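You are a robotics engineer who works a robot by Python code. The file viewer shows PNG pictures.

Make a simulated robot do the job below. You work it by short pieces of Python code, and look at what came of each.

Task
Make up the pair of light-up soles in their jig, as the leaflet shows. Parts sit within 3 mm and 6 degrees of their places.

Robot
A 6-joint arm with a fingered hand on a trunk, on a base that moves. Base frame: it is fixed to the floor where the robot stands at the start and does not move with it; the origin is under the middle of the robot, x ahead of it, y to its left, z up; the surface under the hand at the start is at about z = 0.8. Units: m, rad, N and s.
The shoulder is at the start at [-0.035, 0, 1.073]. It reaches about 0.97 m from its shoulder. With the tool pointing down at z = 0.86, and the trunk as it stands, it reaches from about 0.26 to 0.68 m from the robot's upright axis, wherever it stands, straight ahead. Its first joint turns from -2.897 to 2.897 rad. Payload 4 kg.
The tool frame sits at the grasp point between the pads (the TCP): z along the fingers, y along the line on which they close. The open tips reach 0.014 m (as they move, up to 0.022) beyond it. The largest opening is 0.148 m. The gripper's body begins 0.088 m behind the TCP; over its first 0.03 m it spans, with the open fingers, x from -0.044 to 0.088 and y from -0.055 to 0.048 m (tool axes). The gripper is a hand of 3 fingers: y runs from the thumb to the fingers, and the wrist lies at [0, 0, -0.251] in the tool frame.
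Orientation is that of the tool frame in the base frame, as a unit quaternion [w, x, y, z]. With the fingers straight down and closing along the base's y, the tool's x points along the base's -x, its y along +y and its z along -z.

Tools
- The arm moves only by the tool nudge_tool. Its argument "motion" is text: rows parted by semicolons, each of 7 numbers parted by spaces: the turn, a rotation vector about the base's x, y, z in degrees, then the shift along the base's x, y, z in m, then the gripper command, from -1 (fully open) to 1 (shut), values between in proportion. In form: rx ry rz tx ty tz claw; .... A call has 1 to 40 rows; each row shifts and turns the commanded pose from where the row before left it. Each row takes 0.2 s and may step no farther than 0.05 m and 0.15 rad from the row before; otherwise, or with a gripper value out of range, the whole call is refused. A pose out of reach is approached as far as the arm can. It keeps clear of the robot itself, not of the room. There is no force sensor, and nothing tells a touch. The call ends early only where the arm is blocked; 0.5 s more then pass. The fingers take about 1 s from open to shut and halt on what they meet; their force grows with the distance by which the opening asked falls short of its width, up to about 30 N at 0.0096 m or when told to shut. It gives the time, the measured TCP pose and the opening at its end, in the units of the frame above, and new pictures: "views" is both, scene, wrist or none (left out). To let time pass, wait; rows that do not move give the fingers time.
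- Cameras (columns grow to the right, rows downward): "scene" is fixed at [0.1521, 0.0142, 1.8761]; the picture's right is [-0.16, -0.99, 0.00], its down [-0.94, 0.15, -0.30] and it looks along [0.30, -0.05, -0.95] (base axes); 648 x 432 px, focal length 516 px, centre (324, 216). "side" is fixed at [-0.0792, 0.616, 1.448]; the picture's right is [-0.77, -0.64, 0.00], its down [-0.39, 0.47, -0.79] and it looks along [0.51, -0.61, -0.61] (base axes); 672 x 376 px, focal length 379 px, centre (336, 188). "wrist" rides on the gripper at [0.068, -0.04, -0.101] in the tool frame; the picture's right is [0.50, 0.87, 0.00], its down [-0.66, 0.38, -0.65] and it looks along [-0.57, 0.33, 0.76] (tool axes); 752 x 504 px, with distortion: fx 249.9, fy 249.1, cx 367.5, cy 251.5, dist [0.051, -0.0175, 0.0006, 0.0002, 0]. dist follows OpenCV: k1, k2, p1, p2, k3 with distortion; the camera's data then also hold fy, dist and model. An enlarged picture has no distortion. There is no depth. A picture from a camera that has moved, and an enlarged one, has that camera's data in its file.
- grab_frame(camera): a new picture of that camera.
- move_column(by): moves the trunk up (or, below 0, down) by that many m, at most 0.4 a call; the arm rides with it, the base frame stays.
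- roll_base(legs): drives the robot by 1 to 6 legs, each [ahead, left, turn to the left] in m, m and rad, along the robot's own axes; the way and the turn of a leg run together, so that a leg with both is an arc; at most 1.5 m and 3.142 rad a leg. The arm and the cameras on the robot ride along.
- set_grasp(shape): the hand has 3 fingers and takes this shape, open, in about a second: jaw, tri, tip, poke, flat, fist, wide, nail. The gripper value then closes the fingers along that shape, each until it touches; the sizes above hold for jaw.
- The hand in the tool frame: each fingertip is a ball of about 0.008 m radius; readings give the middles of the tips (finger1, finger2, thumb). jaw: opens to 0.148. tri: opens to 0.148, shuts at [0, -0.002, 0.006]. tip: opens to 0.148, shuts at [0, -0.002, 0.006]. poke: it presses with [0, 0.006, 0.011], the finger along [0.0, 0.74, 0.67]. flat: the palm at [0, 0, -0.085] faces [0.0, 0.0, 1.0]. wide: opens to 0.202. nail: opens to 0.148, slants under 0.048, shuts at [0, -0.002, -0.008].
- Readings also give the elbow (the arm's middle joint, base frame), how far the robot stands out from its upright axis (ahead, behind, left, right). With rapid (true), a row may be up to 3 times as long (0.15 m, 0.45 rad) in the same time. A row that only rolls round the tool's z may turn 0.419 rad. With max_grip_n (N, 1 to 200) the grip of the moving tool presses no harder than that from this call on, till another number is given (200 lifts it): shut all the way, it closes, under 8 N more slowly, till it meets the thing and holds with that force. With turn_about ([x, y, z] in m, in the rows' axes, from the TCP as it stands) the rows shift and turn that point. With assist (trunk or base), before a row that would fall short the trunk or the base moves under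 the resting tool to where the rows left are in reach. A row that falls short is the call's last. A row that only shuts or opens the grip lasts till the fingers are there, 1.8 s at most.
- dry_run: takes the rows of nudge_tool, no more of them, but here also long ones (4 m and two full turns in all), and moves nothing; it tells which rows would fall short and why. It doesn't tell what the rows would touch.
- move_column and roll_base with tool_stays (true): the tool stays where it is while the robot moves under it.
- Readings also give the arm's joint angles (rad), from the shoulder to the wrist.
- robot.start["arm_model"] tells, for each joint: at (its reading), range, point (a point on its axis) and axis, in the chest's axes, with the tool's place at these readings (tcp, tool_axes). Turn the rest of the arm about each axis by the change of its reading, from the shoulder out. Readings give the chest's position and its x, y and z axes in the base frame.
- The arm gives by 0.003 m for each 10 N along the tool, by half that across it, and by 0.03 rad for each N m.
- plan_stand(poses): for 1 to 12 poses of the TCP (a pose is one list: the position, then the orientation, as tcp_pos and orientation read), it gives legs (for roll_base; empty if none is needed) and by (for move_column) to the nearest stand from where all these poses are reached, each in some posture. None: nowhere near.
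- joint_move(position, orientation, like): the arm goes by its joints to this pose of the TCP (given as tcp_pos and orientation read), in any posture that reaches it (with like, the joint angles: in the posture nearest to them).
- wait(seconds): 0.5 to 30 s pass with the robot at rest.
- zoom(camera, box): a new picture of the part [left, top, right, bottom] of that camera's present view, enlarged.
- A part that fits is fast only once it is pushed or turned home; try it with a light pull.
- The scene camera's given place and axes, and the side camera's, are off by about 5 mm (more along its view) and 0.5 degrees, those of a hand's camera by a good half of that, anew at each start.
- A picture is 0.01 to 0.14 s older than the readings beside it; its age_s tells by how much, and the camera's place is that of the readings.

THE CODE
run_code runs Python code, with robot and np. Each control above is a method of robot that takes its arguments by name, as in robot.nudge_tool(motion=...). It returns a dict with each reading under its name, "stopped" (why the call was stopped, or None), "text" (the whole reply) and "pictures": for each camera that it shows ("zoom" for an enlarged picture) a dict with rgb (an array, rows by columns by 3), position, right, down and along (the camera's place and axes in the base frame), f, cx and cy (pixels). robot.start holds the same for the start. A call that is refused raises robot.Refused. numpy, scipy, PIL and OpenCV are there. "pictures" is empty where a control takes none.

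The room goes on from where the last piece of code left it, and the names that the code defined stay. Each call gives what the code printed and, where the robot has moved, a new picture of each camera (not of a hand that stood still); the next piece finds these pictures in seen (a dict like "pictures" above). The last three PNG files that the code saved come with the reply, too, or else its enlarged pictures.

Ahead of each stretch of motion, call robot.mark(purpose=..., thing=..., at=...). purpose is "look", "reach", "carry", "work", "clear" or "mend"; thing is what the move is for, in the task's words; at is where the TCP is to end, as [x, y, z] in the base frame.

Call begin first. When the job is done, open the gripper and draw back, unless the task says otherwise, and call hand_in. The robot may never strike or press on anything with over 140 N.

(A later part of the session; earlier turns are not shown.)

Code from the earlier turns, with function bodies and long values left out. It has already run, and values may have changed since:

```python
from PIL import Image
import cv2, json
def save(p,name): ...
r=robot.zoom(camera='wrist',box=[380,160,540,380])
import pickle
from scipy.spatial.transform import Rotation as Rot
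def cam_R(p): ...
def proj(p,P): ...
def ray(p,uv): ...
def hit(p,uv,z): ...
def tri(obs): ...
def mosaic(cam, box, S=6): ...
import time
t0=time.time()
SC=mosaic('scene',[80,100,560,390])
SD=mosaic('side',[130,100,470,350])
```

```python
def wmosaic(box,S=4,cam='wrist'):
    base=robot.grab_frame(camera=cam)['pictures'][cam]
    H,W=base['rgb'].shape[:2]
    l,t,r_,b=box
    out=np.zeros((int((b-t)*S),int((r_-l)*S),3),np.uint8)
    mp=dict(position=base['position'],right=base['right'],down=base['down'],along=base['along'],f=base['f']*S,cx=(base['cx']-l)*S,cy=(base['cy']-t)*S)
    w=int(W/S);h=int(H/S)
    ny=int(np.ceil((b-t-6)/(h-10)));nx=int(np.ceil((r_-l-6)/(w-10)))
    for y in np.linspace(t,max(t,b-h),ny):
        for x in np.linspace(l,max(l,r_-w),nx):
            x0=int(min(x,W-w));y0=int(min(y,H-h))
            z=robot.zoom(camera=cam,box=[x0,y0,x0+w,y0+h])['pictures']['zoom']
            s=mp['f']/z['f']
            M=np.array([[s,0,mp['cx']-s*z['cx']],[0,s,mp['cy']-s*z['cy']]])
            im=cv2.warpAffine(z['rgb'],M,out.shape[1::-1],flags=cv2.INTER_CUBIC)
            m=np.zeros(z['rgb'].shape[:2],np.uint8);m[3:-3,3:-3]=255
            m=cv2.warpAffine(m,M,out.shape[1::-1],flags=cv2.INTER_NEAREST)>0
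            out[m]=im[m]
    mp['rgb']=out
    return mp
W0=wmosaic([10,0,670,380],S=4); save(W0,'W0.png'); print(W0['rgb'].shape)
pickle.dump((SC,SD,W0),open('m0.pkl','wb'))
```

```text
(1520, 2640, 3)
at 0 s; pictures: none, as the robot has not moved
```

View /workdir/runs/start0/W0.png

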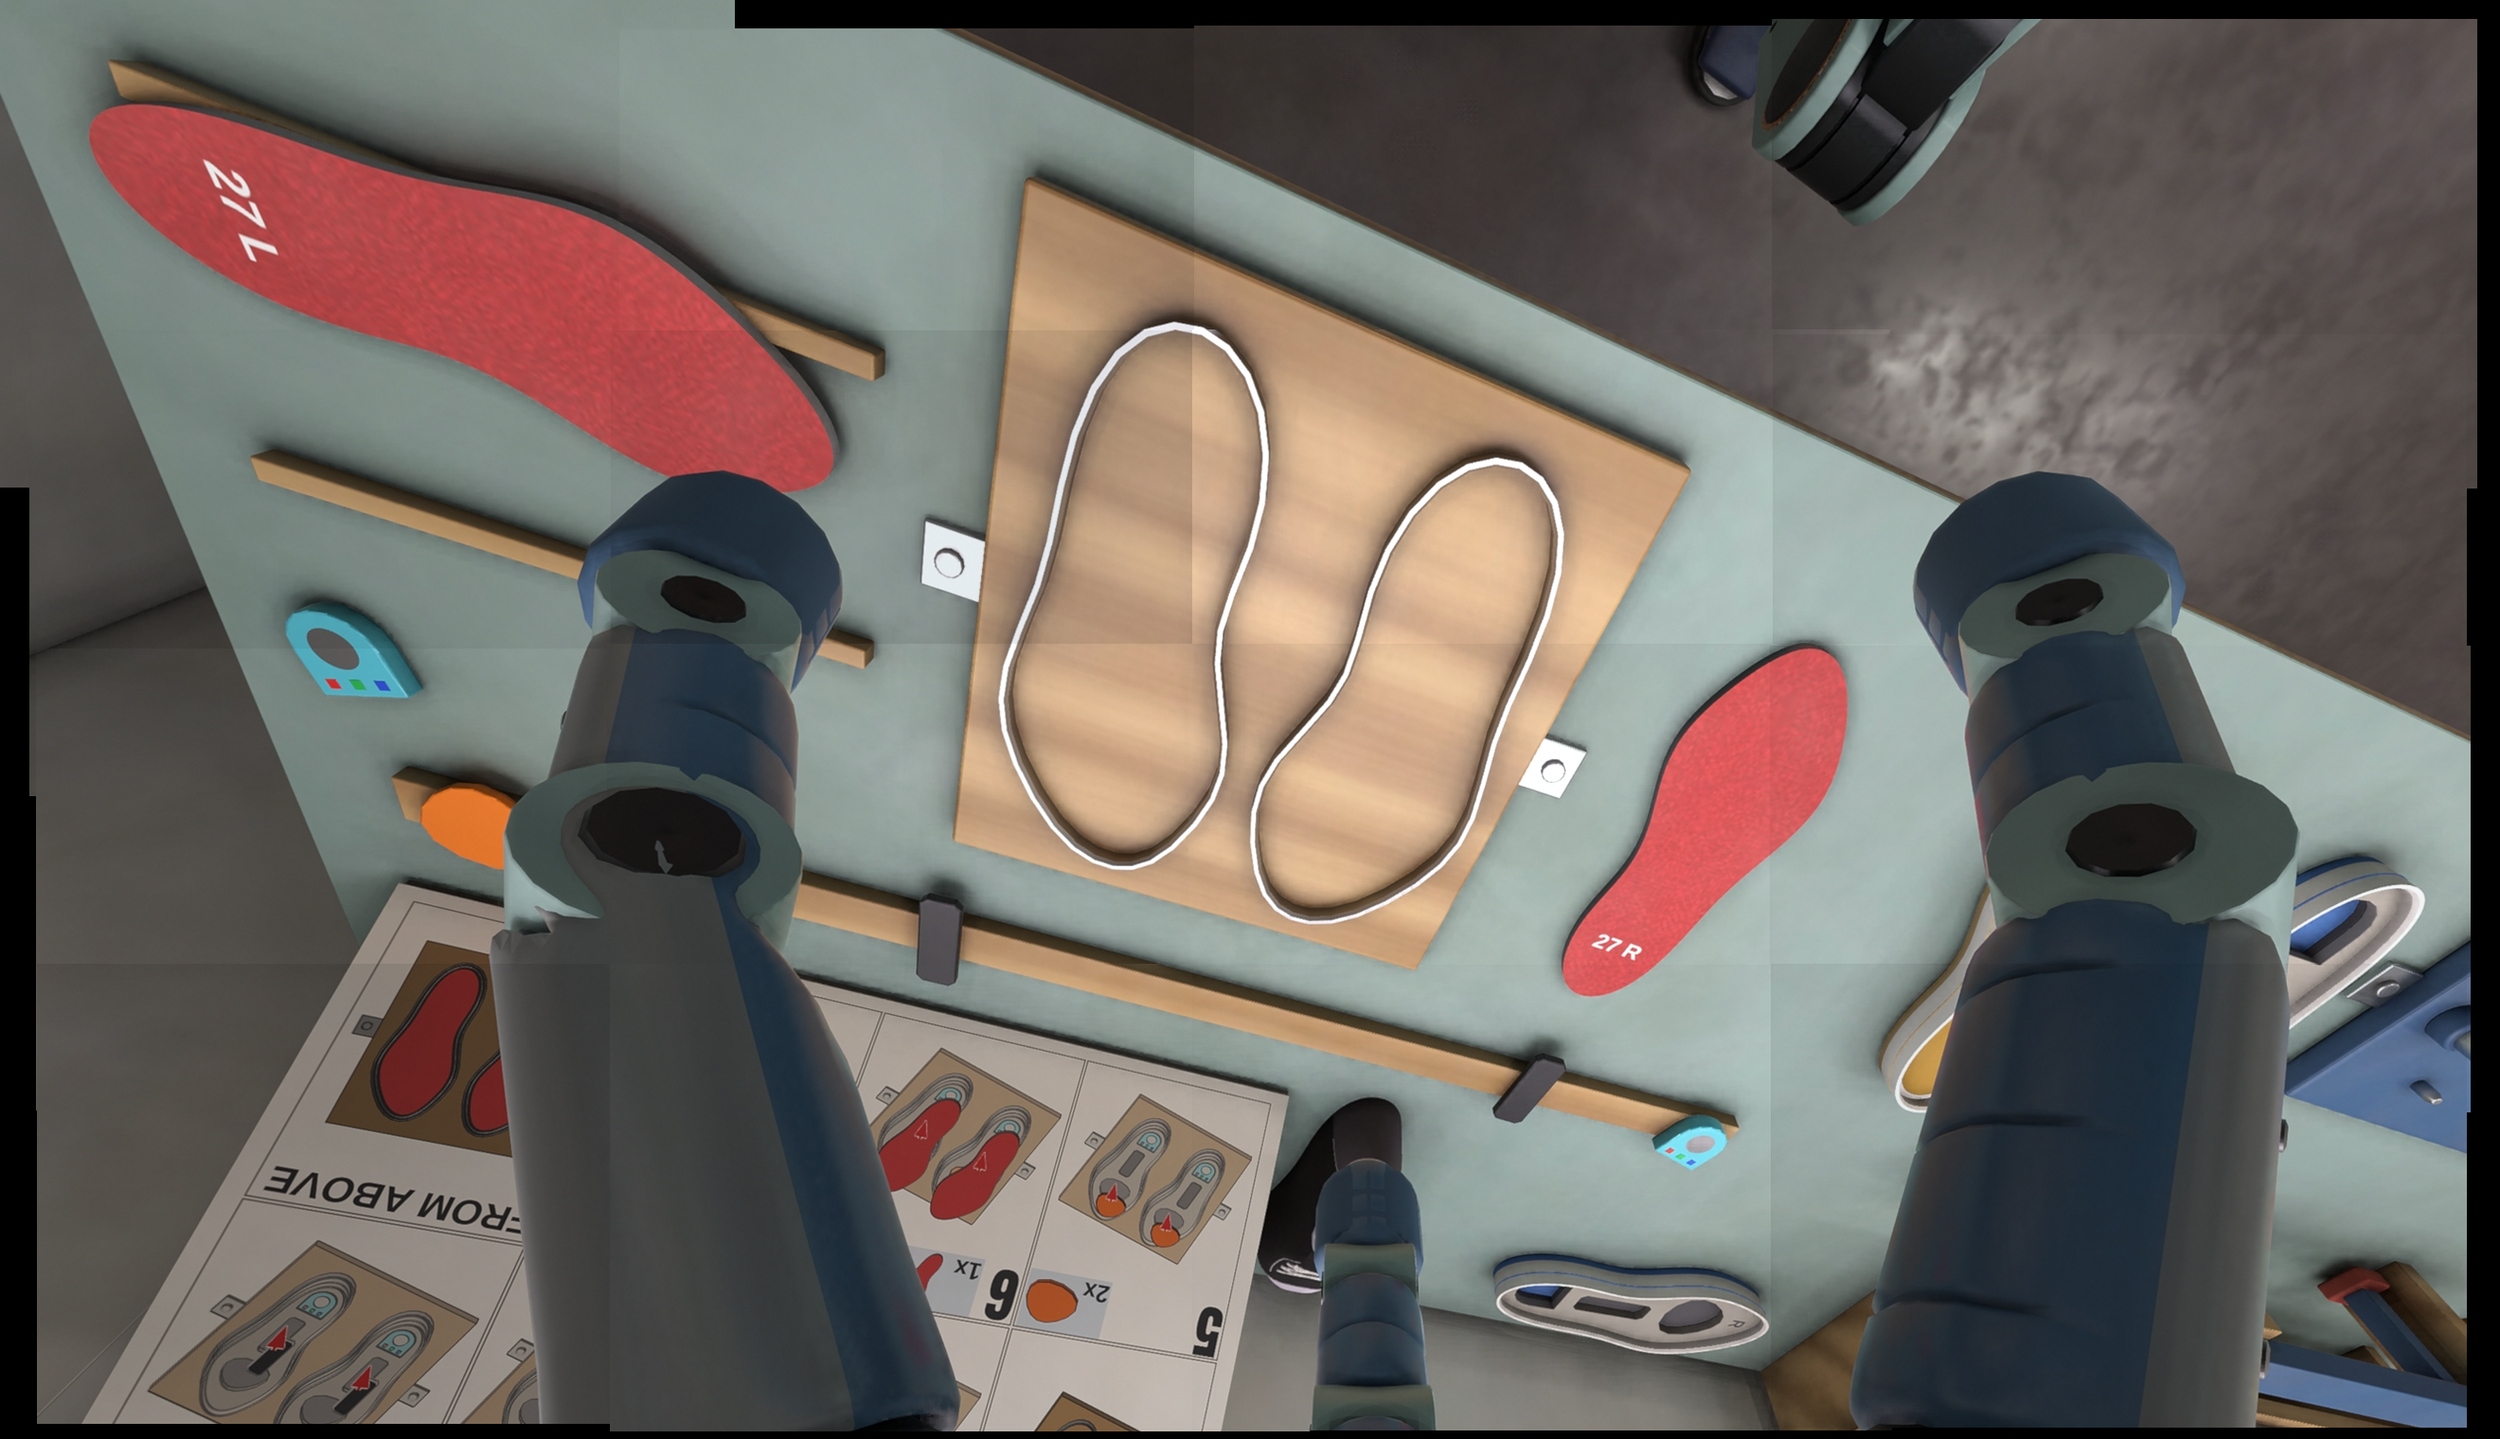

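```python
from scipy.optimize import least_squares
kSC=2880/2464;kW=2640/2529
pts={
'scrL':dict(SC=(1166,873.5),SD=(1314,628.5),W0=(1571,780)),
'scrR':dict(SD=(1542,367),W0=(960,569)),
'jFL':dict(SC=(1109,607),SD=(1107,527),W0=(1435,981)),
'jNL':dict(SC=(1287,1134),SD=(1573,697),W0=(1709,477)),
'jNR':dict(SD=(1750,441),W0=(1040,182)),
'jFR':dict(SD=(1330,311),W0=(965,850)),
'm1b':dict(SC=(607.5,588.5),SD=(696,702.5),W0=(1710.5,1176)),
'm1g':dict(SC=(628.5,587.7),SD=(715,692.5),W0=(1700,1170.5)),
'm1r':dict(SC=(650,587),SD=(733.5,683),W0=(1689,1164.5)),
'm2b':dict(SC=(2017.5,309.5),SD=(1493.5,145),W0=(386.5,693.5)),
'm2g':dict(SC=(2033,298),SD=(1495,138.5),W0=(361.5,692.5)),
'm2r':dict(SC=(2048,287),SD=(1497,132),W0=(337,691.5)),
'tNR':dict(SC=(2386,813),SD=(1950,233)),
'scrB':dict(SC=(127,1310),SD=(708,1481),W0=(2416,1000)),
'lfL':dict(SC=(1091,358),SD=(946,427),W0=(1303,1107)),
'lfR':dict(SC=(1963,87),SD=(1345,92),W0=(403,896)),
'Rp1':dict(SC=(490,236),SD=(378,585)),
'Rp2':dict(SC=(510,296),SD=(430,604)),
'Lp1':dict(SC=(276,1265),SD=(843,1310)),
'Lp2':dict(SC=(355,1238),SD=(903,1237)),
}
K=dict(SC=kSC,SD=1,W0=kW)
OBS={n:{c:np.array(uv)*K[c] for c,uv in d.items()} for n,d in pts.items()}
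CAM=dict(SC=SC,SD=SD,W0=W0)
def adj(p,d):
    q=dict(p);R=cam_R(p)
    R2=Rot.from_rotvec(d[3:6]).as_matrix().T@R   # rotation in camera axes
    q['right'],q['down'],q['along']=R2; q['position']=p['position']+d[:3]@R
    return q
GROUP=dict(SC='scene',SD='side',W0='wrist')
PRI=dict(scene=np.r_[.004,.004,.008,[np.radians(.4)]*3],side=np.r_[.004,.004,.008,[np.radians(.4)]*3],wrist=np.r_[.002,.002,.004,[np.radians(.25)]*3])
def bundle(OBS,extra=None):
    names=list(OBS);G=list(PRI)
    X0=np.array([tri([(CAM[c],uv) for c,uv in OBS[n].items()])[0] for n in names])
    def f(x):
        D={g:x[6*i:6*i+6] for i,g in enumerate(G)};X=x[6*len(G):].reshape(-1,3)
        C={c:adj(CAM[c],D[GROUP[c]]) for c in CAM}
        r=[D[g]/PRI[g] for g in G]
        for i,n in enumerate(names):
            for c,uv in OBS[n].items(): r.append((proj(C[c],X[i])-uv)/1.5)
        if extra: r.append(extra(dict(zip(names,X))))
        return np.concatenate(r)
    s=least_squares(f,np.r_[np.zeros(6*len(G)),X0.ravel()],loss='soft_l1',x_scale=0.001)
    x=s.x;D={g:x[6*i:6*i+6] for i,g in enumerate(G)};X=dict(zip(names,x[6*len(G):].reshape(-1,3)))
    C={c:adj(CAM[c],D[GROUP[c]]) for c in CAM}
    return D,X,C
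def lev(X):
    z=[X[k][2] for k in('jFL','jNL','jNR','jFR')]
    return np.r_[(np.array(z)-np.mean(z))/0.0004,(X['scrL'][2]-X['scrR'][2])/.0005,(X['scrL'][2]-X['scrB'][2])/.0005,(X['Lp1'][2]+X['Lp2'][2]-X['Rp1'][2]-X['Rp2'][2])/.001,(X['lfL'][2]-X['lfR'][2])/.001]
D,X,C=bundle(OBS,lev)
np.set_printoptions(precision=4,suppress=True,linewidth=150)
for g in D: print(g,D[g][:3]*1000,np.degrees(D[g][3:]))
for n in X: print(n,X[n],{c:np.round(proj(C[c],X[n])-uv,1).tolist() for c,uv in OBS[n].items()})
```

```text
scene [-0.5377 -2.8291 -0.8195] [ 0.3746  0.1387 -0.119 ]
side [ 0.3187 -0.6993  1.0928] [ 0.0558 -0.0475 -0.0415]
wrist [ 0.4128 -0.5693 -0.2139] [ 0.0931 -0.0956 -0.0363]
scrL [0.385  0.0103 0.8048] {'SC': [0.3, 0.2], 'SD': [0.7, -0.9], 'W0': [0.7, 1.3]}
scrR [ 0.4241 -0.2242  0.8049] {'SD': [-0.2, 0.5], 'W0': [-0.2, -0.0]}
jFL [0.5014 0.0179 0.808 ] {'SC': [-1.6, 1.4], 'SD': [-0.3, -1.7], 'W0': [-2.3, -0.5]}
jNL [ 0.2726 -0.0217  0.8079] {'SC': [0.1, -0.5], 'SD': [-1.2, -1.4], 'W0': [0.9, -1.0]}
jNR [ 0.3084 -0.2309  0.8081] {'SD': [-0.3, 0.6], 'W0': [-0.2, -0.1]}
jFR [ 0.5369 -0.1923  0.8082] {'SD': [-1.3, 0.2], 'W0': [-0.2, -1.0]}
m1b [0.5398 0.2244 0.8185] {'SC': [-0.1, -0.5], 'SD': [0.5, 0.3], 'W0': [0.2, 0.0]}
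m1g [0.5386 0.2155 0.8188] {'SC': [0.0, -0.3], 'SD': [0.1, 0.1], 'W0': [0.3, -0.1]}
m1r [0.5376 0.2066 0.8186] {'SC': [-0.0, -0.4], 'SD': [0.1, -0.1], 'W0': [0.4, -0.4]}
m2b [ 0.5752 -0.3975  0.808 ] {'SC': [0.1, 0.1], 'SD': [0.3, 0.6], 'W0': [-0.1, 0.5]}
m2g [ 0.5798 -0.4058  0.8075] {'SC': [0.2, -0.0], 'SD': [0.5, 0.3], 'W0': [0.1, 0.3]}
m2r [ 0.584  -0.4138  0.8073] {'SC': [0.3, -0.0], 'SD': [0.4, 0.0], 'W0': [0.3, 0.2]}
tNR [ 0.3322 -0.4984  0.7954] {'SC': [-0.1, -0.1], 'SD': [0.2, 0.0]}
scrB [0.2772 0.4373 0.8051] {'SC': [-0.1, 0.2], 'SD': [0.2, 0.5], 'W0': [-0.9, 0.1]}
lfL [0.6172 0.0086 0.8051] {'SC': [0.8, 0.6], 'SD': [-0.4, 1.0], 'W0': [-0.4, 2.4]}
lfR [ 0.6879 -0.4011  0.8051] {'SC': [-0.6, -0.6], 'SD': [0.8, -0.8], 'W0': [0.2, -0.7]}
Rp1 [0.7127 0.2625 0.8143] {'SC': [0.5, 0.4], 'SD': [-0.8, -0.3]}
Rp2 [0.6821 0.2558 0.8153] {'SC': [-0.1, -0.1], 'SD': [0.2, 0.1]}
Lp1 [0.2841 0.3757 0.815 ] {'SC': [-0.1, -0.1], 'SD': [0.1, 0.0]}
Lp2 [0.2896 0.3449 0.8146] {'SC': [-0.0, 0.0], 'SD': [0.0, -0.0]}
at 0 s; pictures: none, as the robot has not moved
```

```python
def ortho(p,c,size,z,res=0.00025,ang=0,grid=0.01,n=None):
    # top view: up = direction ang (base x for 0), left = +y.  c centre (x,y); size (along,across)
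    h=int(size[0]/res);w=int(size[1]/res)
    a=(h/2-np.arange(h)-.5)*res;b=(w/2-np.arange(w)-.5)*res
    A,B=np.meshgrid(a,b,indexing='ij');ca,sa=np.cos(ang),np.sin(ang)
    P=np.stack([c[0]+A*ca-B*sa,c[1]+A*sa+B*ca,np.full_like(A,z)],-1)
    if n is not None: P[...,2]=z-((P[...,0]-c[0])*n[0]+(P[...,1]-c[1])*n[1])/n[2]
    uv=(proj(p,P)-0.5).astype(np.float32)
    im=cv2.remap(np.ascontiguousarray(p['rgb']),uv[...,0],uv[...,1],cv2.INTER_CUBIC)
    if grid:
        ov=im.copy()
        for k in range(-int(size[0]/2/grid),int(size[0]/2/grid)+1):
            y=int(round(h/2-k*grid/res));cv2.line(ov,(0,y),(w,y),(255,255,0) if k==0 else (0,0,0),1)
        for k in range(-int(size[1]/2/grid),int(size[1]/2/grid)+1):
            x=int(round(w/2-k*grid/res));cv2.line(ov,(x,0),(x,h),(255,255,0) if k==0 else (0,0,0),1)
        im=cv2.addWeighted(im,.75,ov,.25,0)
        for k in range(-int(size[0]/2/grid),int(size[0]/2/grid)+1):
            y=int(round(h/2-k*grid/res));cv2.putText(im,str(round(k*grid*1000)),(2,y-2),0,.4,(0,0,255),1)
        for k in range(-int(size[1]/2/grid),int(size[1]/2/grid)+1):
            x=int(round(w/2-k*grid/res));cv2.putText(im,str(round(k*grid*1000)),(x+2,12),0,.4,(0,0,255),1)
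    return im
def show(ims,name='a.png'):
    h=max(i.shape[0] for i in ims)
    Image.fromarray(np.hstack([np.pad(i,((0,h-i.shape[0]),(0,4),(0,0))) for i in ims])).save(name)
JA=np.arctan2(0.0396+0.0386,0.2288+0.2285);print(np.degrees(JA))
JC=np.mean([X[k][:2] for k in('jFL','jNL','jNR','jFR')],0);print(JC)
show([ortho(C[c],JC,(.25,.23),.814,ang=JA,res=.0003) for c in('SC','SD','W0')])
show([ortho(C[c],(.335,.36),(.24,.12),.822,ang=0,res=.00025) for c in('SC','SD')]+[ortho(C[c],(.685,.31),(.24,.12),.822,ang=np.radians(100),res=.00025) for c in('SC','SD')],'b.png')
```

```text
9.703929484737964
[ 0.4048 -0.1067]
at 0 s; pictures: b.png
```

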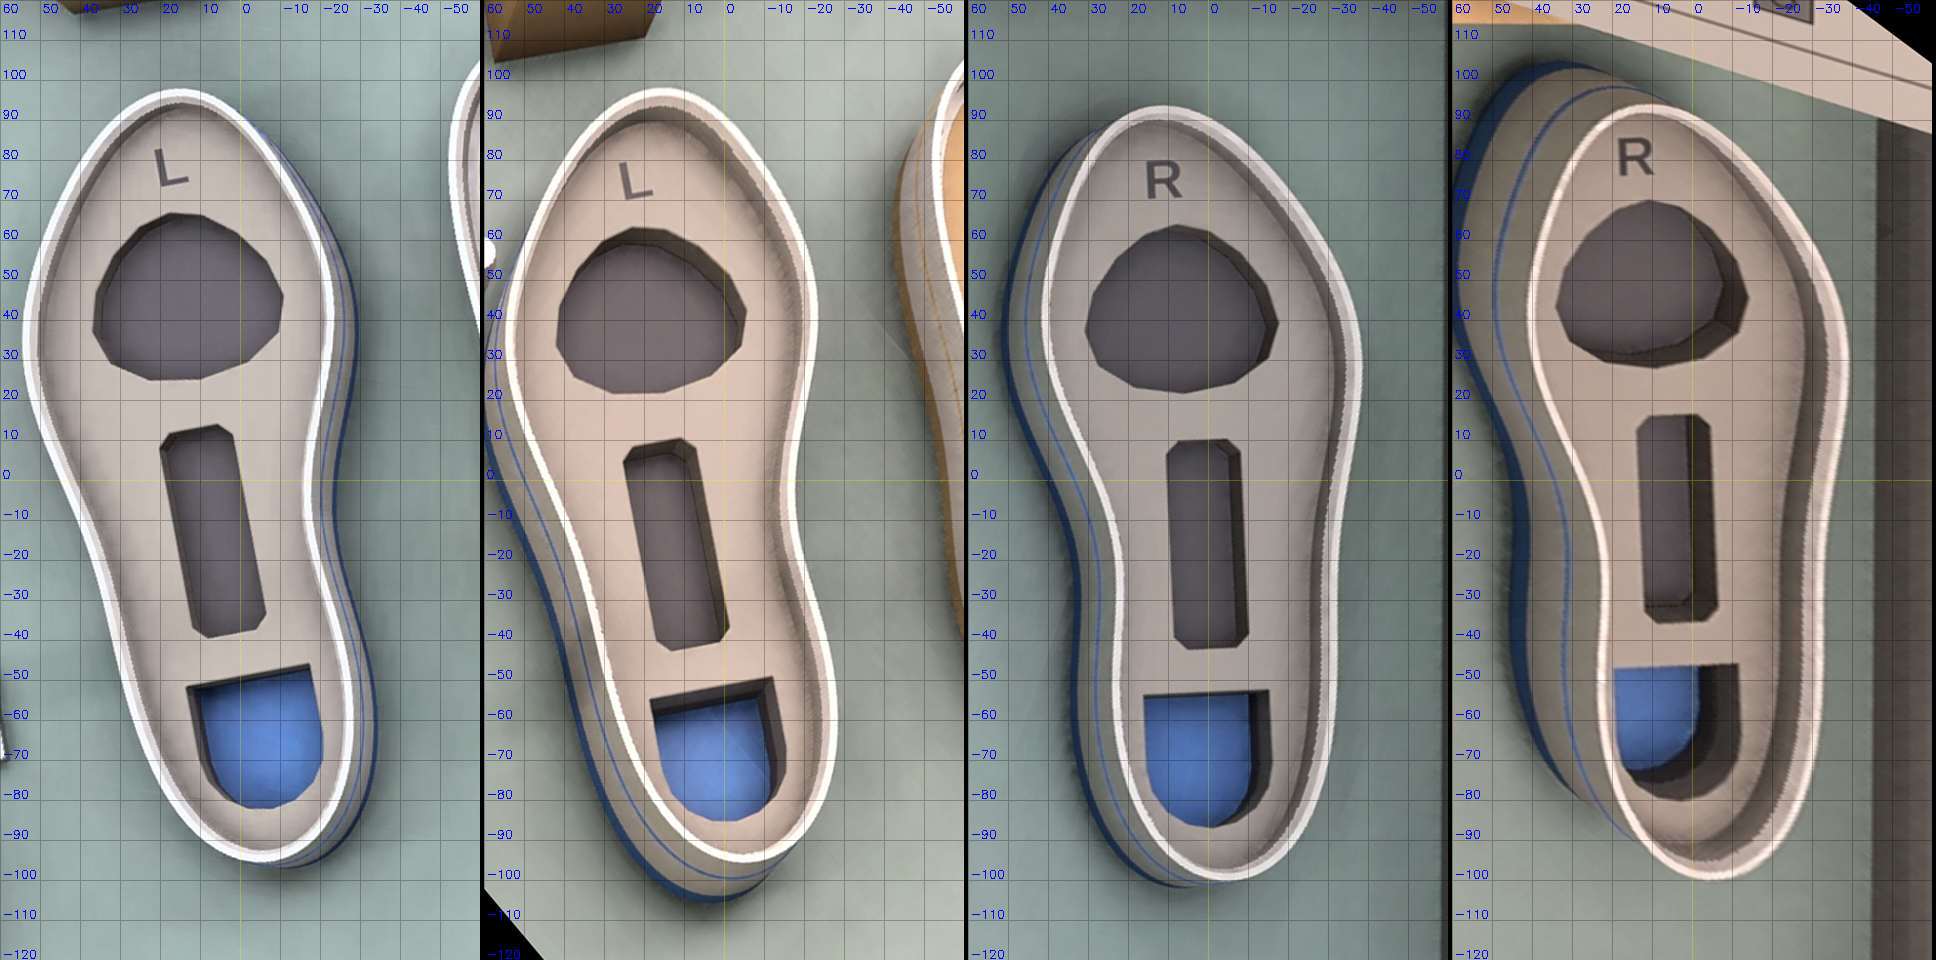

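View /workdir/runs/start0/a.png

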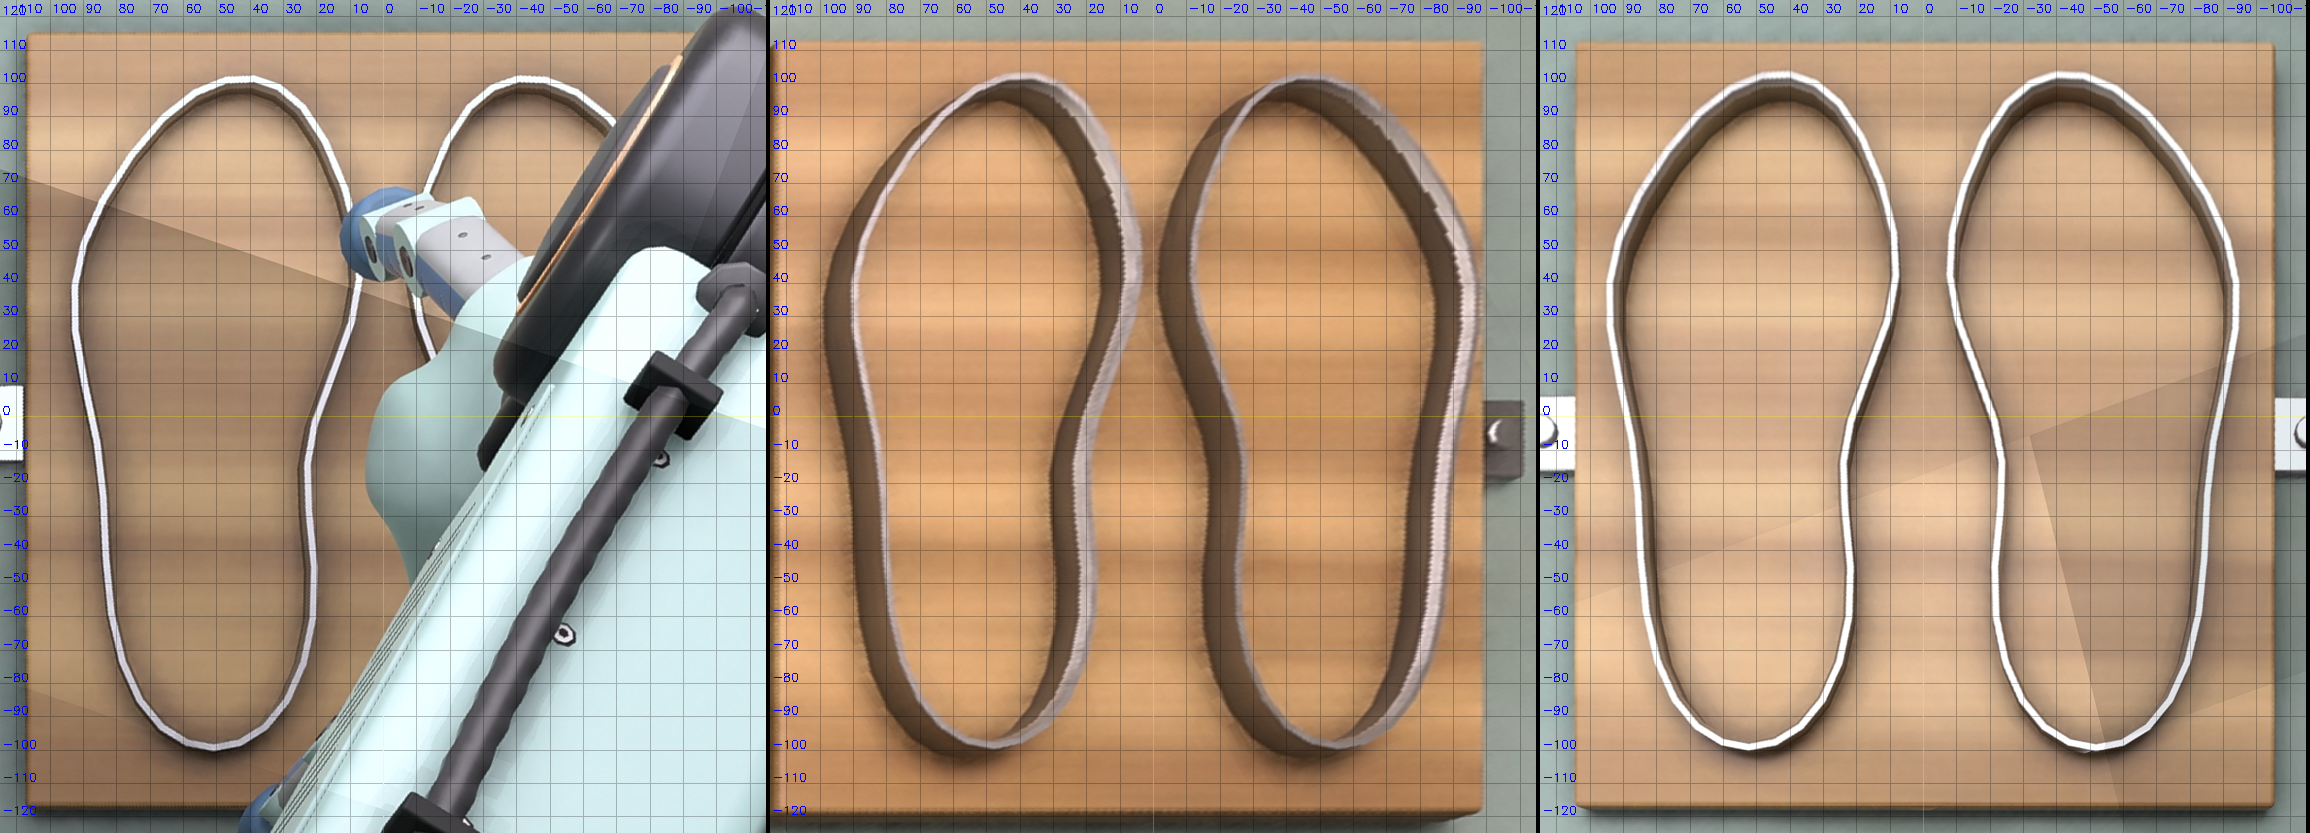

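```python
def ctr(cam,uv,z): return hit(C[cam],np.array(uv)*K[cam],z)
parts={'m1':ctr('SC',(629,612),.8187),'s1':ctr('SC',(872,549),.8125),'s2':ctr('SC',(1532,336),.8125),'p1':ctr('SC',(1727,271),.8125),'p2':ctr('SC',(1912,212),.8125),'m2':ctr('SC',(2045,315),.8076)}
print(parts)
rows=[]
for cam in('SC','SD','W0'):
    rows.append(np.hstack([ortho(C[cam],P[:2],(.064,.064),P[2],ang=0,res=.00016) for P in parts.values()]))
Image.fromarray(np.vstack(rows)).save('b.png')
r=robot.zoom(camera='side',box=[350,65,462,140]); save(r['pictures']['zoom'],'c.png')
```

```text
{'m1': array([0.5278, 0.2163, 0.8187]), 's1': array([0.5418, 0.1131, 0.8125]), 's2': array([ 0.5945, -0.1829,  0.8125]), 'p1': array([ 0.6116, -0.2737,  0.8125]), 'p2': array([ 0.6268, -0.361 ,  0.8125]), 'm2': array([ 0.5709, -0.4089,  0.8076])}
at 0 s; pictures: c.png
```

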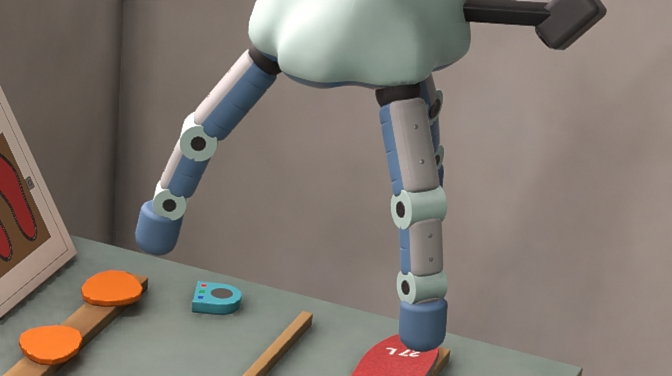

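View /workdir/runs/start0/b.png

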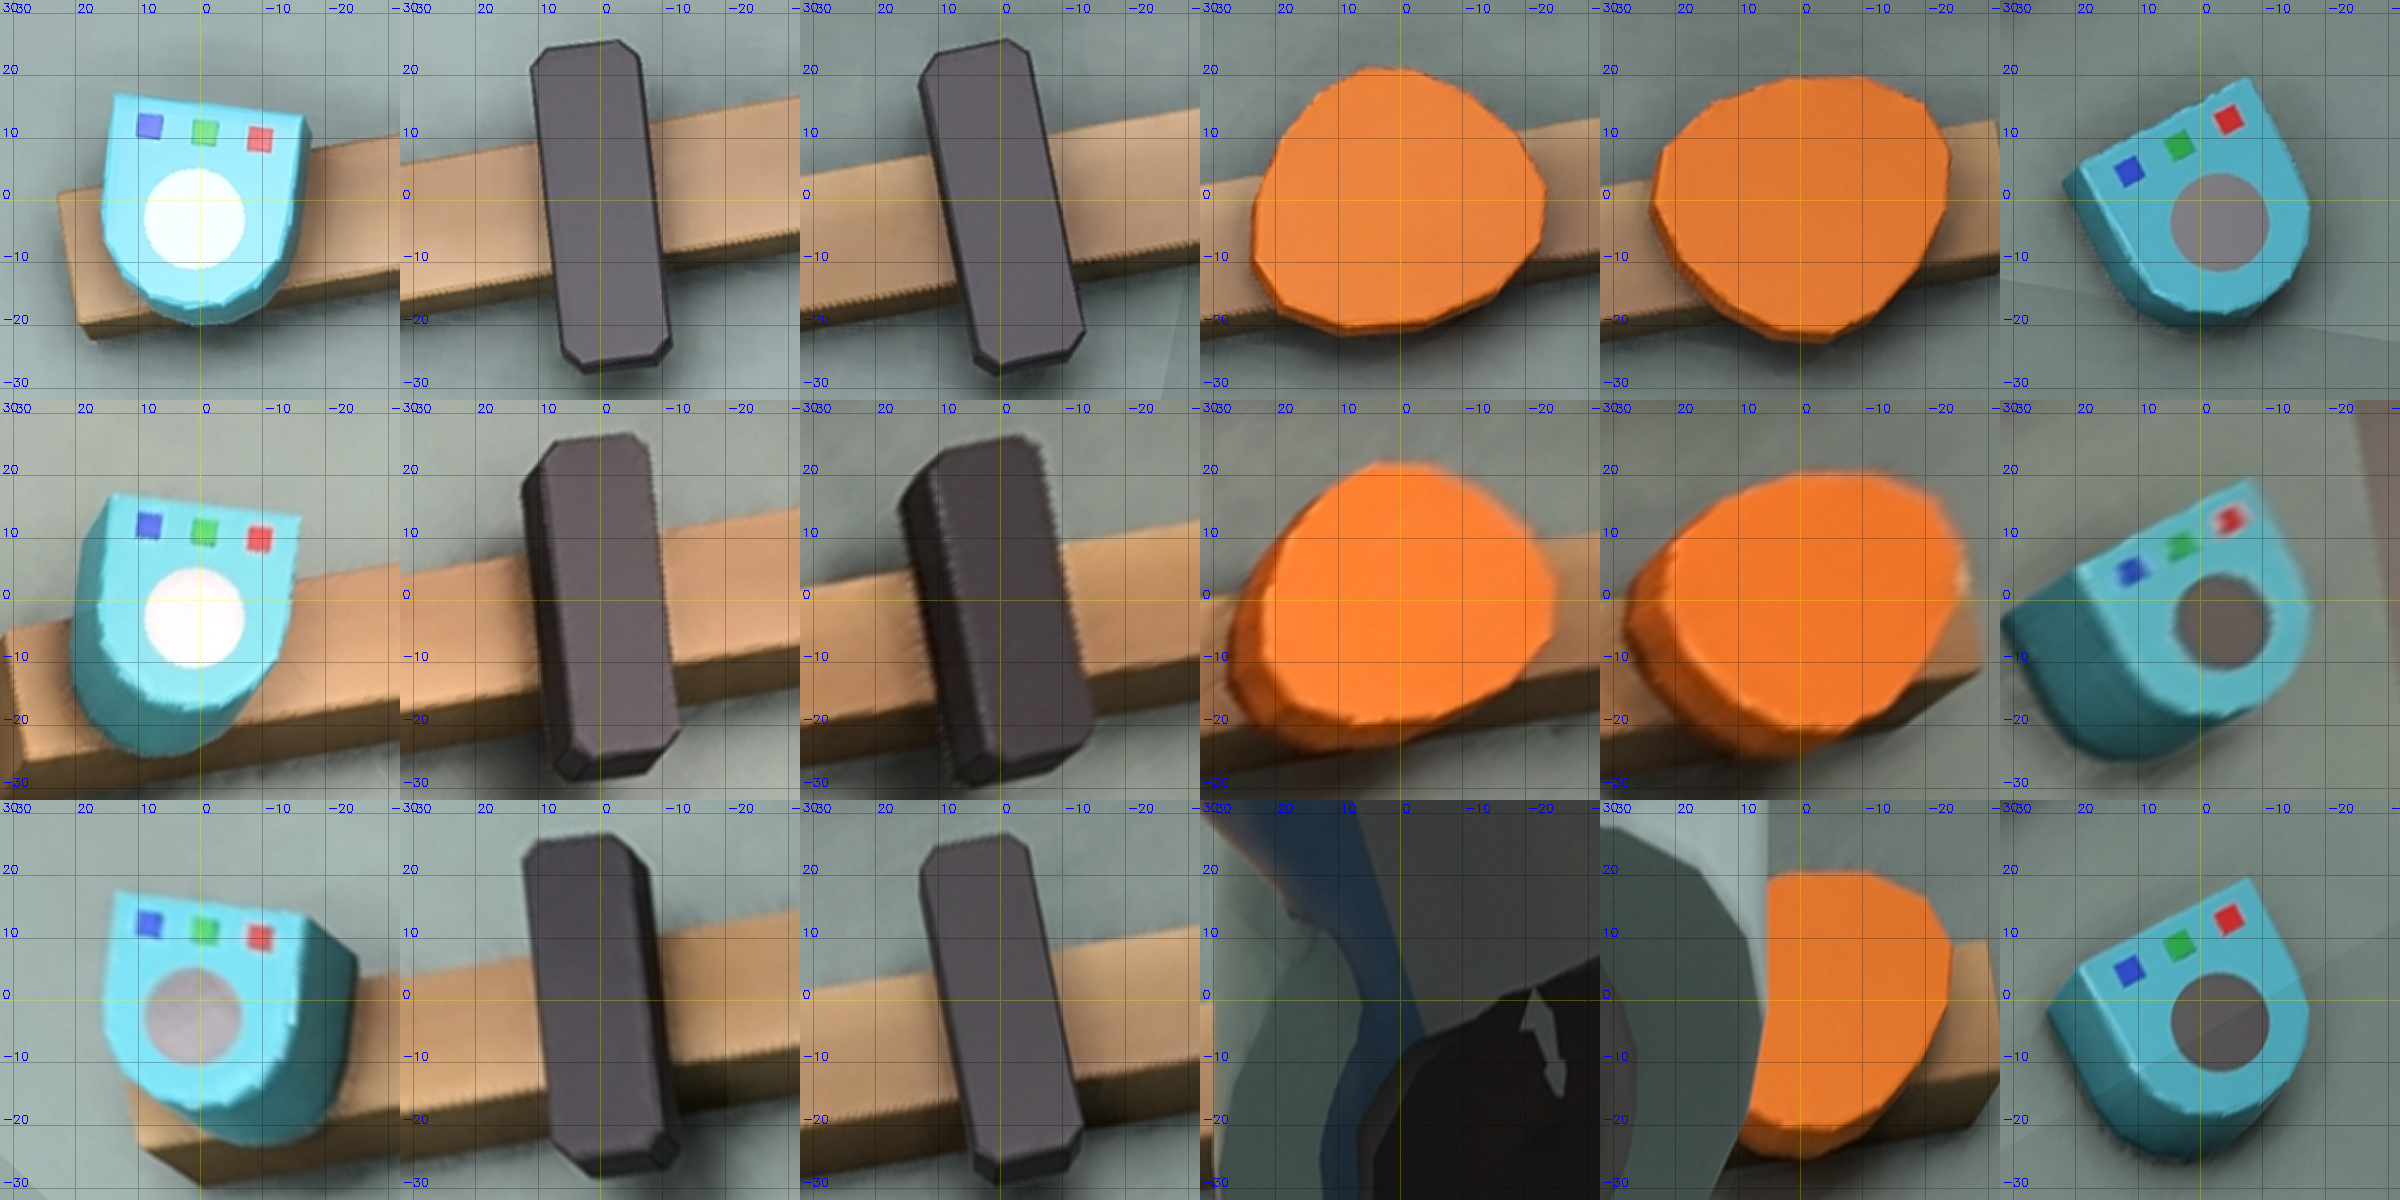

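```python
def R2(a): return np.array([[np.cos(a),-np.sin(a)],[np.sin(a),np.cos(a)]])
aL=np.radians(10.3);aR=np.radians(102.0)
hL=(X['Lp1'][:2]+X['Lp2'][:2])/2;hR=(X['Rp1'][:2]+X['Rp2'][:2])/2
cL=hL+R2(aL)@[.048,0];cR=hR+R2(aR)@[.048,0]
print(cL,cR)
show([ortho(C['SC'],cL,(.21,.1),.8148,ang=aL,res=.00016),ortho(C['SC'],cR,(.21,.1),.8148,ang=aR,res=.00016)],'d.png')
show([ortho(C['SC'],cL+R2(aL)@[.047,0],(.064,.064),.8148,ang=aL,res=.0001),ortho(C['SC'],cR+R2(aR)@[.047,0],(.064,.064),.8148,ang=aR,res=.0001),
 ortho(C['SC'],parts['p1'][:2],(.064,.064),.8132,ang=JA,res=.0001),ortho(C['SC'],parts['p2'][:2],(.064,.064),.8132,ang=JA+np.pi,res=.0001)],'e.png')
```

```text
[0.3341 0.3689] [0.6874 0.3061]
at 0 s; pictures: d.png
```

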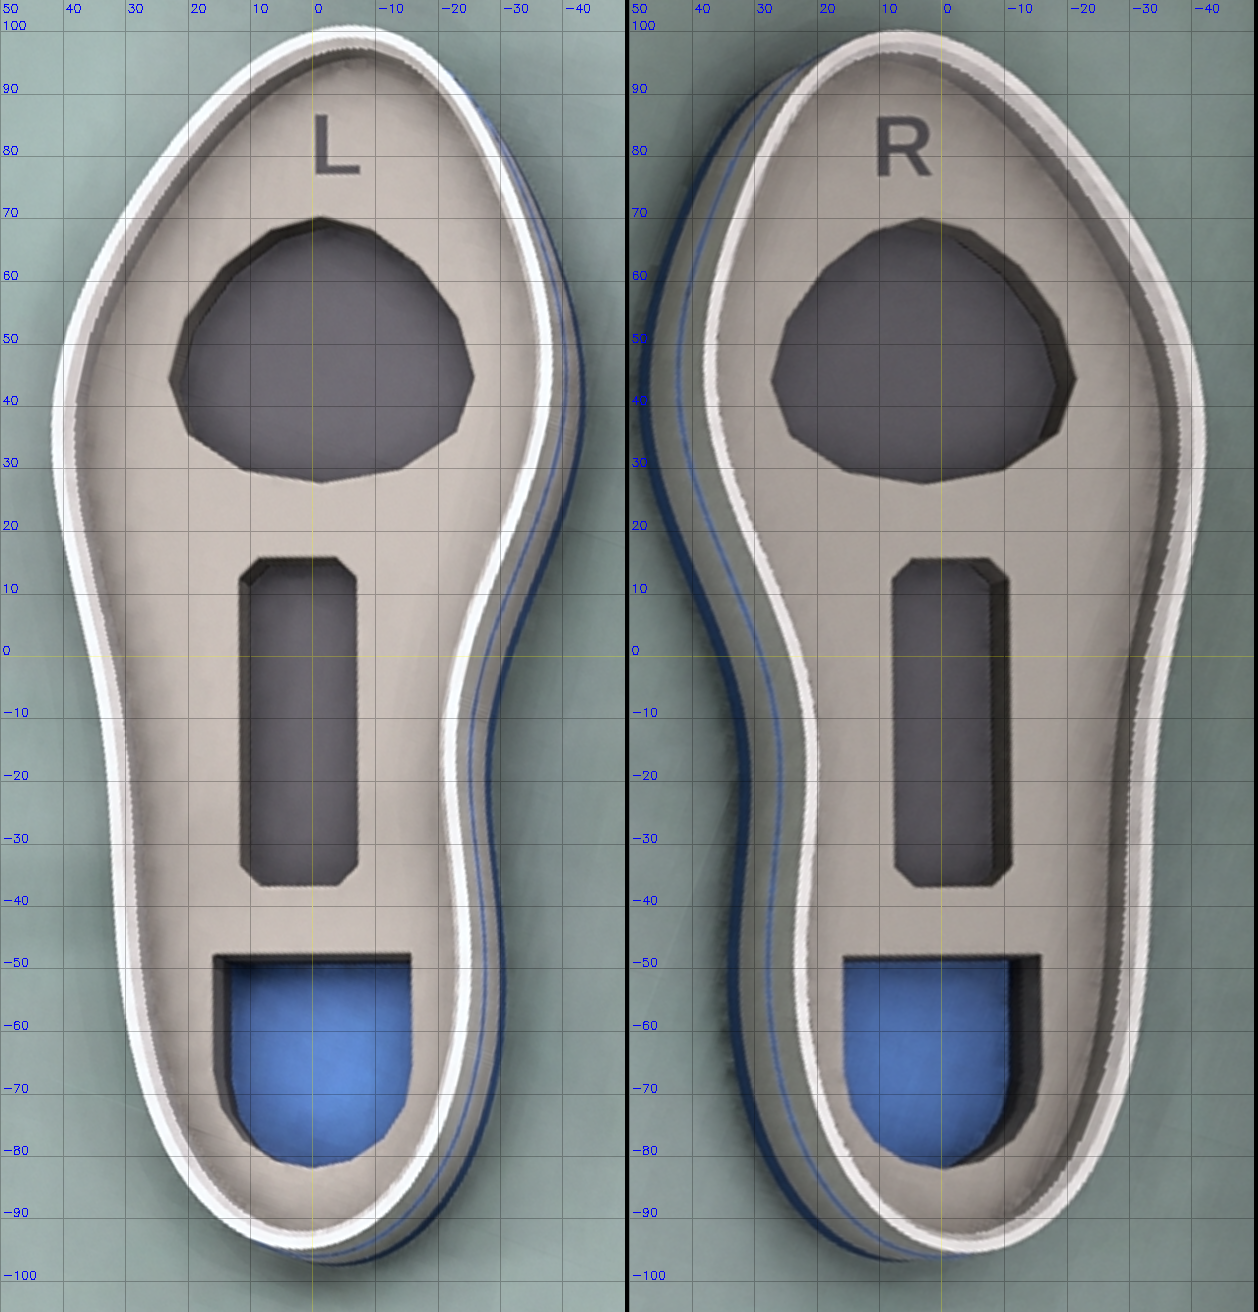

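View /workdir/runs/start0/d.png

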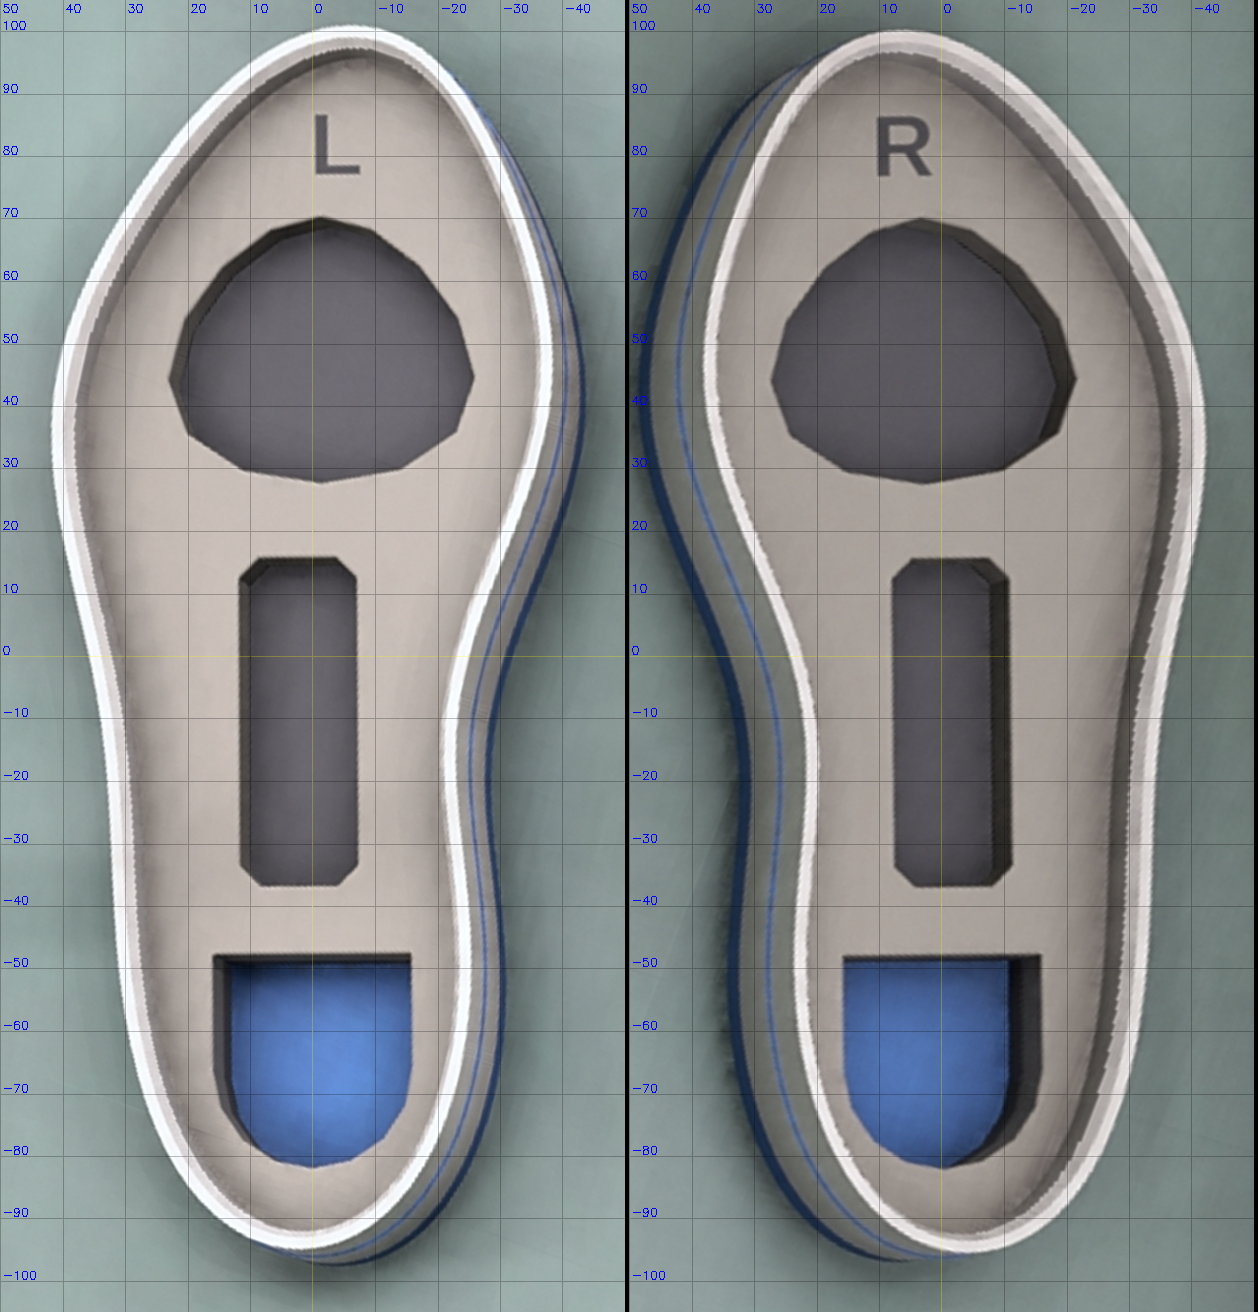

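View /workdir/runs/start0/e.png

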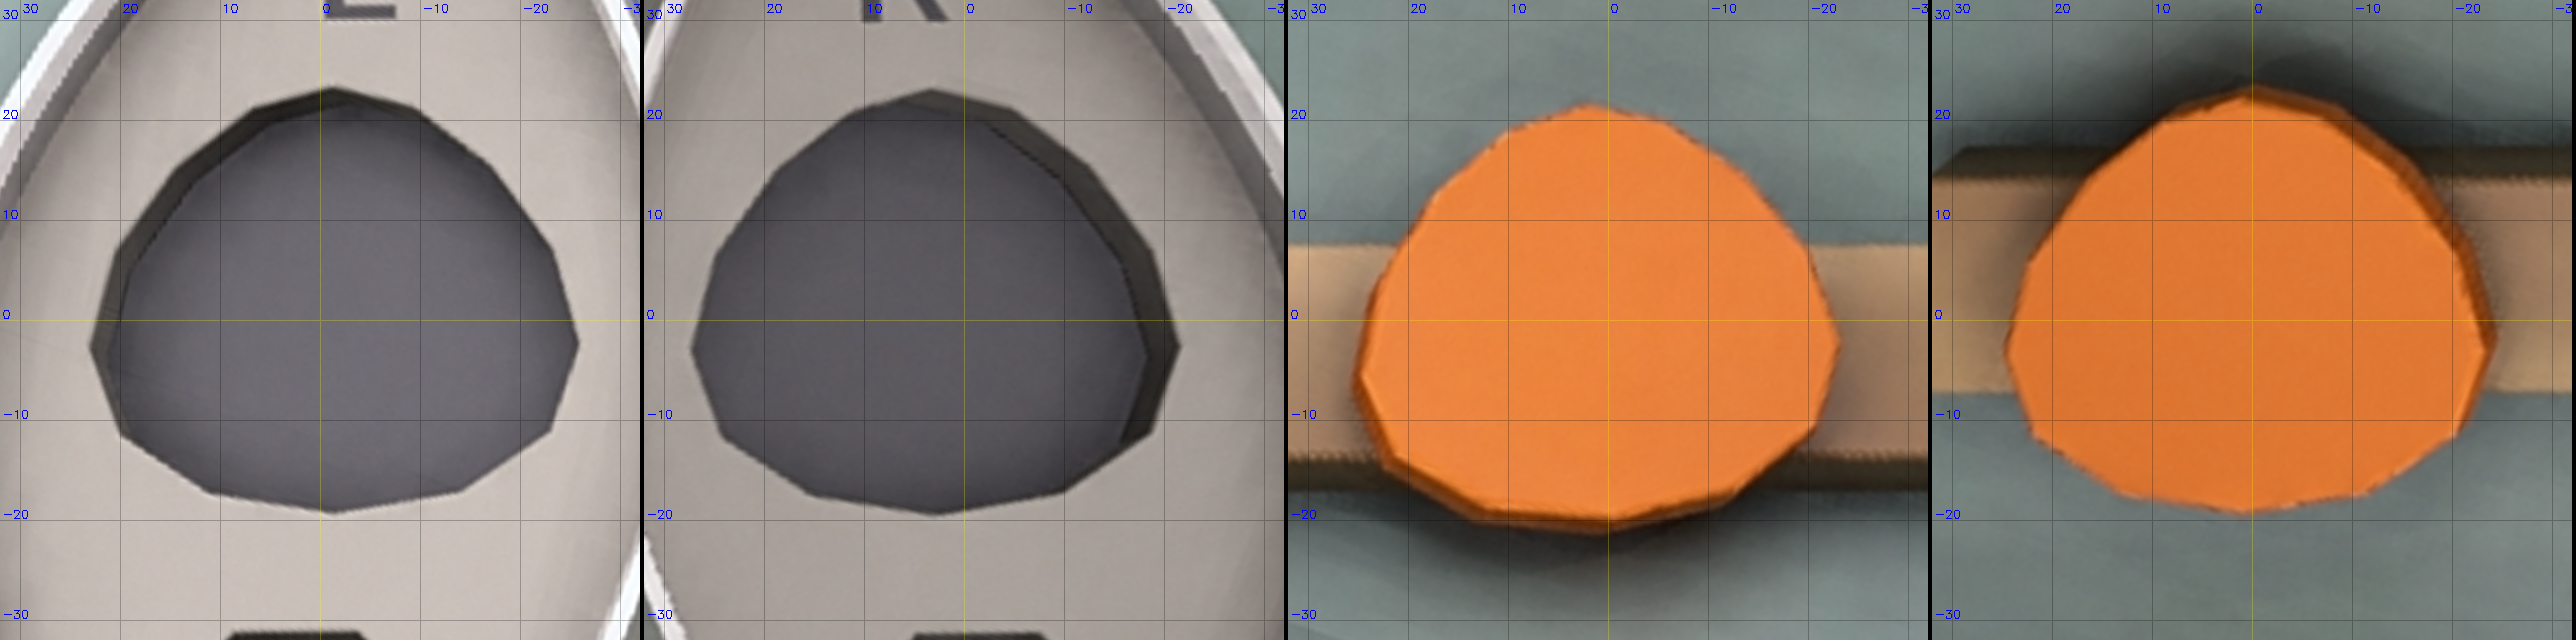

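```python
def Rq(q): return Rot.from_quat([q[1],q[2],q[3],q[0]]).as_matrix()
def qR(R): 
    q=Rot.from_matrix(R).as_quat(); return [q[3],q[0],q[1],q[2]]
def fix(p,g): return adj(p,D[g])
def tips(r): return np.array(r['tcp_pos'])+np.array(r['fingertips'])@Rq(r['orientation']).T
def drawball(im,p,P,rad=.008,col=(255,0,0)):
    uv=proj(p,P);d=(P-p['position'])@cam_R(p)[2]
    ax=(P-p['position']);ax/=np.linalg.norm(ax);e1=np.cross(ax,[0.3,0.2,1]);e1/=np.linalg.norm(e1);e2=np.cross(ax,e1)
    t=np.linspace(0,2*np.pi,40)[:,None]
    cv2.polylines(im,[np.round(proj(p,P+rad*(np.cos(t)*e1+np.sin(t)*e2))*8).astype(np.int32)],True,col,1,cv2.LINE_AA,3)
st=robot.start
z=fix(robot.zoom(camera='side',box=[350,85,462,147])['pictures']['zoom'],'side');im=z['rgb'].copy()
for P in tips(st): drawball(im,z,P)
w=fix(robot.grab_frame(camera='wrist')['pictures']['wrist'],'wrist');im2=w['rgb'].copy()
for P in tips(st): drawball(im2,w,P)
z3=fix(robot.zoom(camera='scene',box=[320,200,428,272])['pictures']['zoom'],'scene');im3=z3['rgb'].copy()
for P in tips(st): drawball(im3,z3,P)
show([im,im2,im3],'f.png')
```

```text
at 0 s; pictures: none, as the robot has not moved
```

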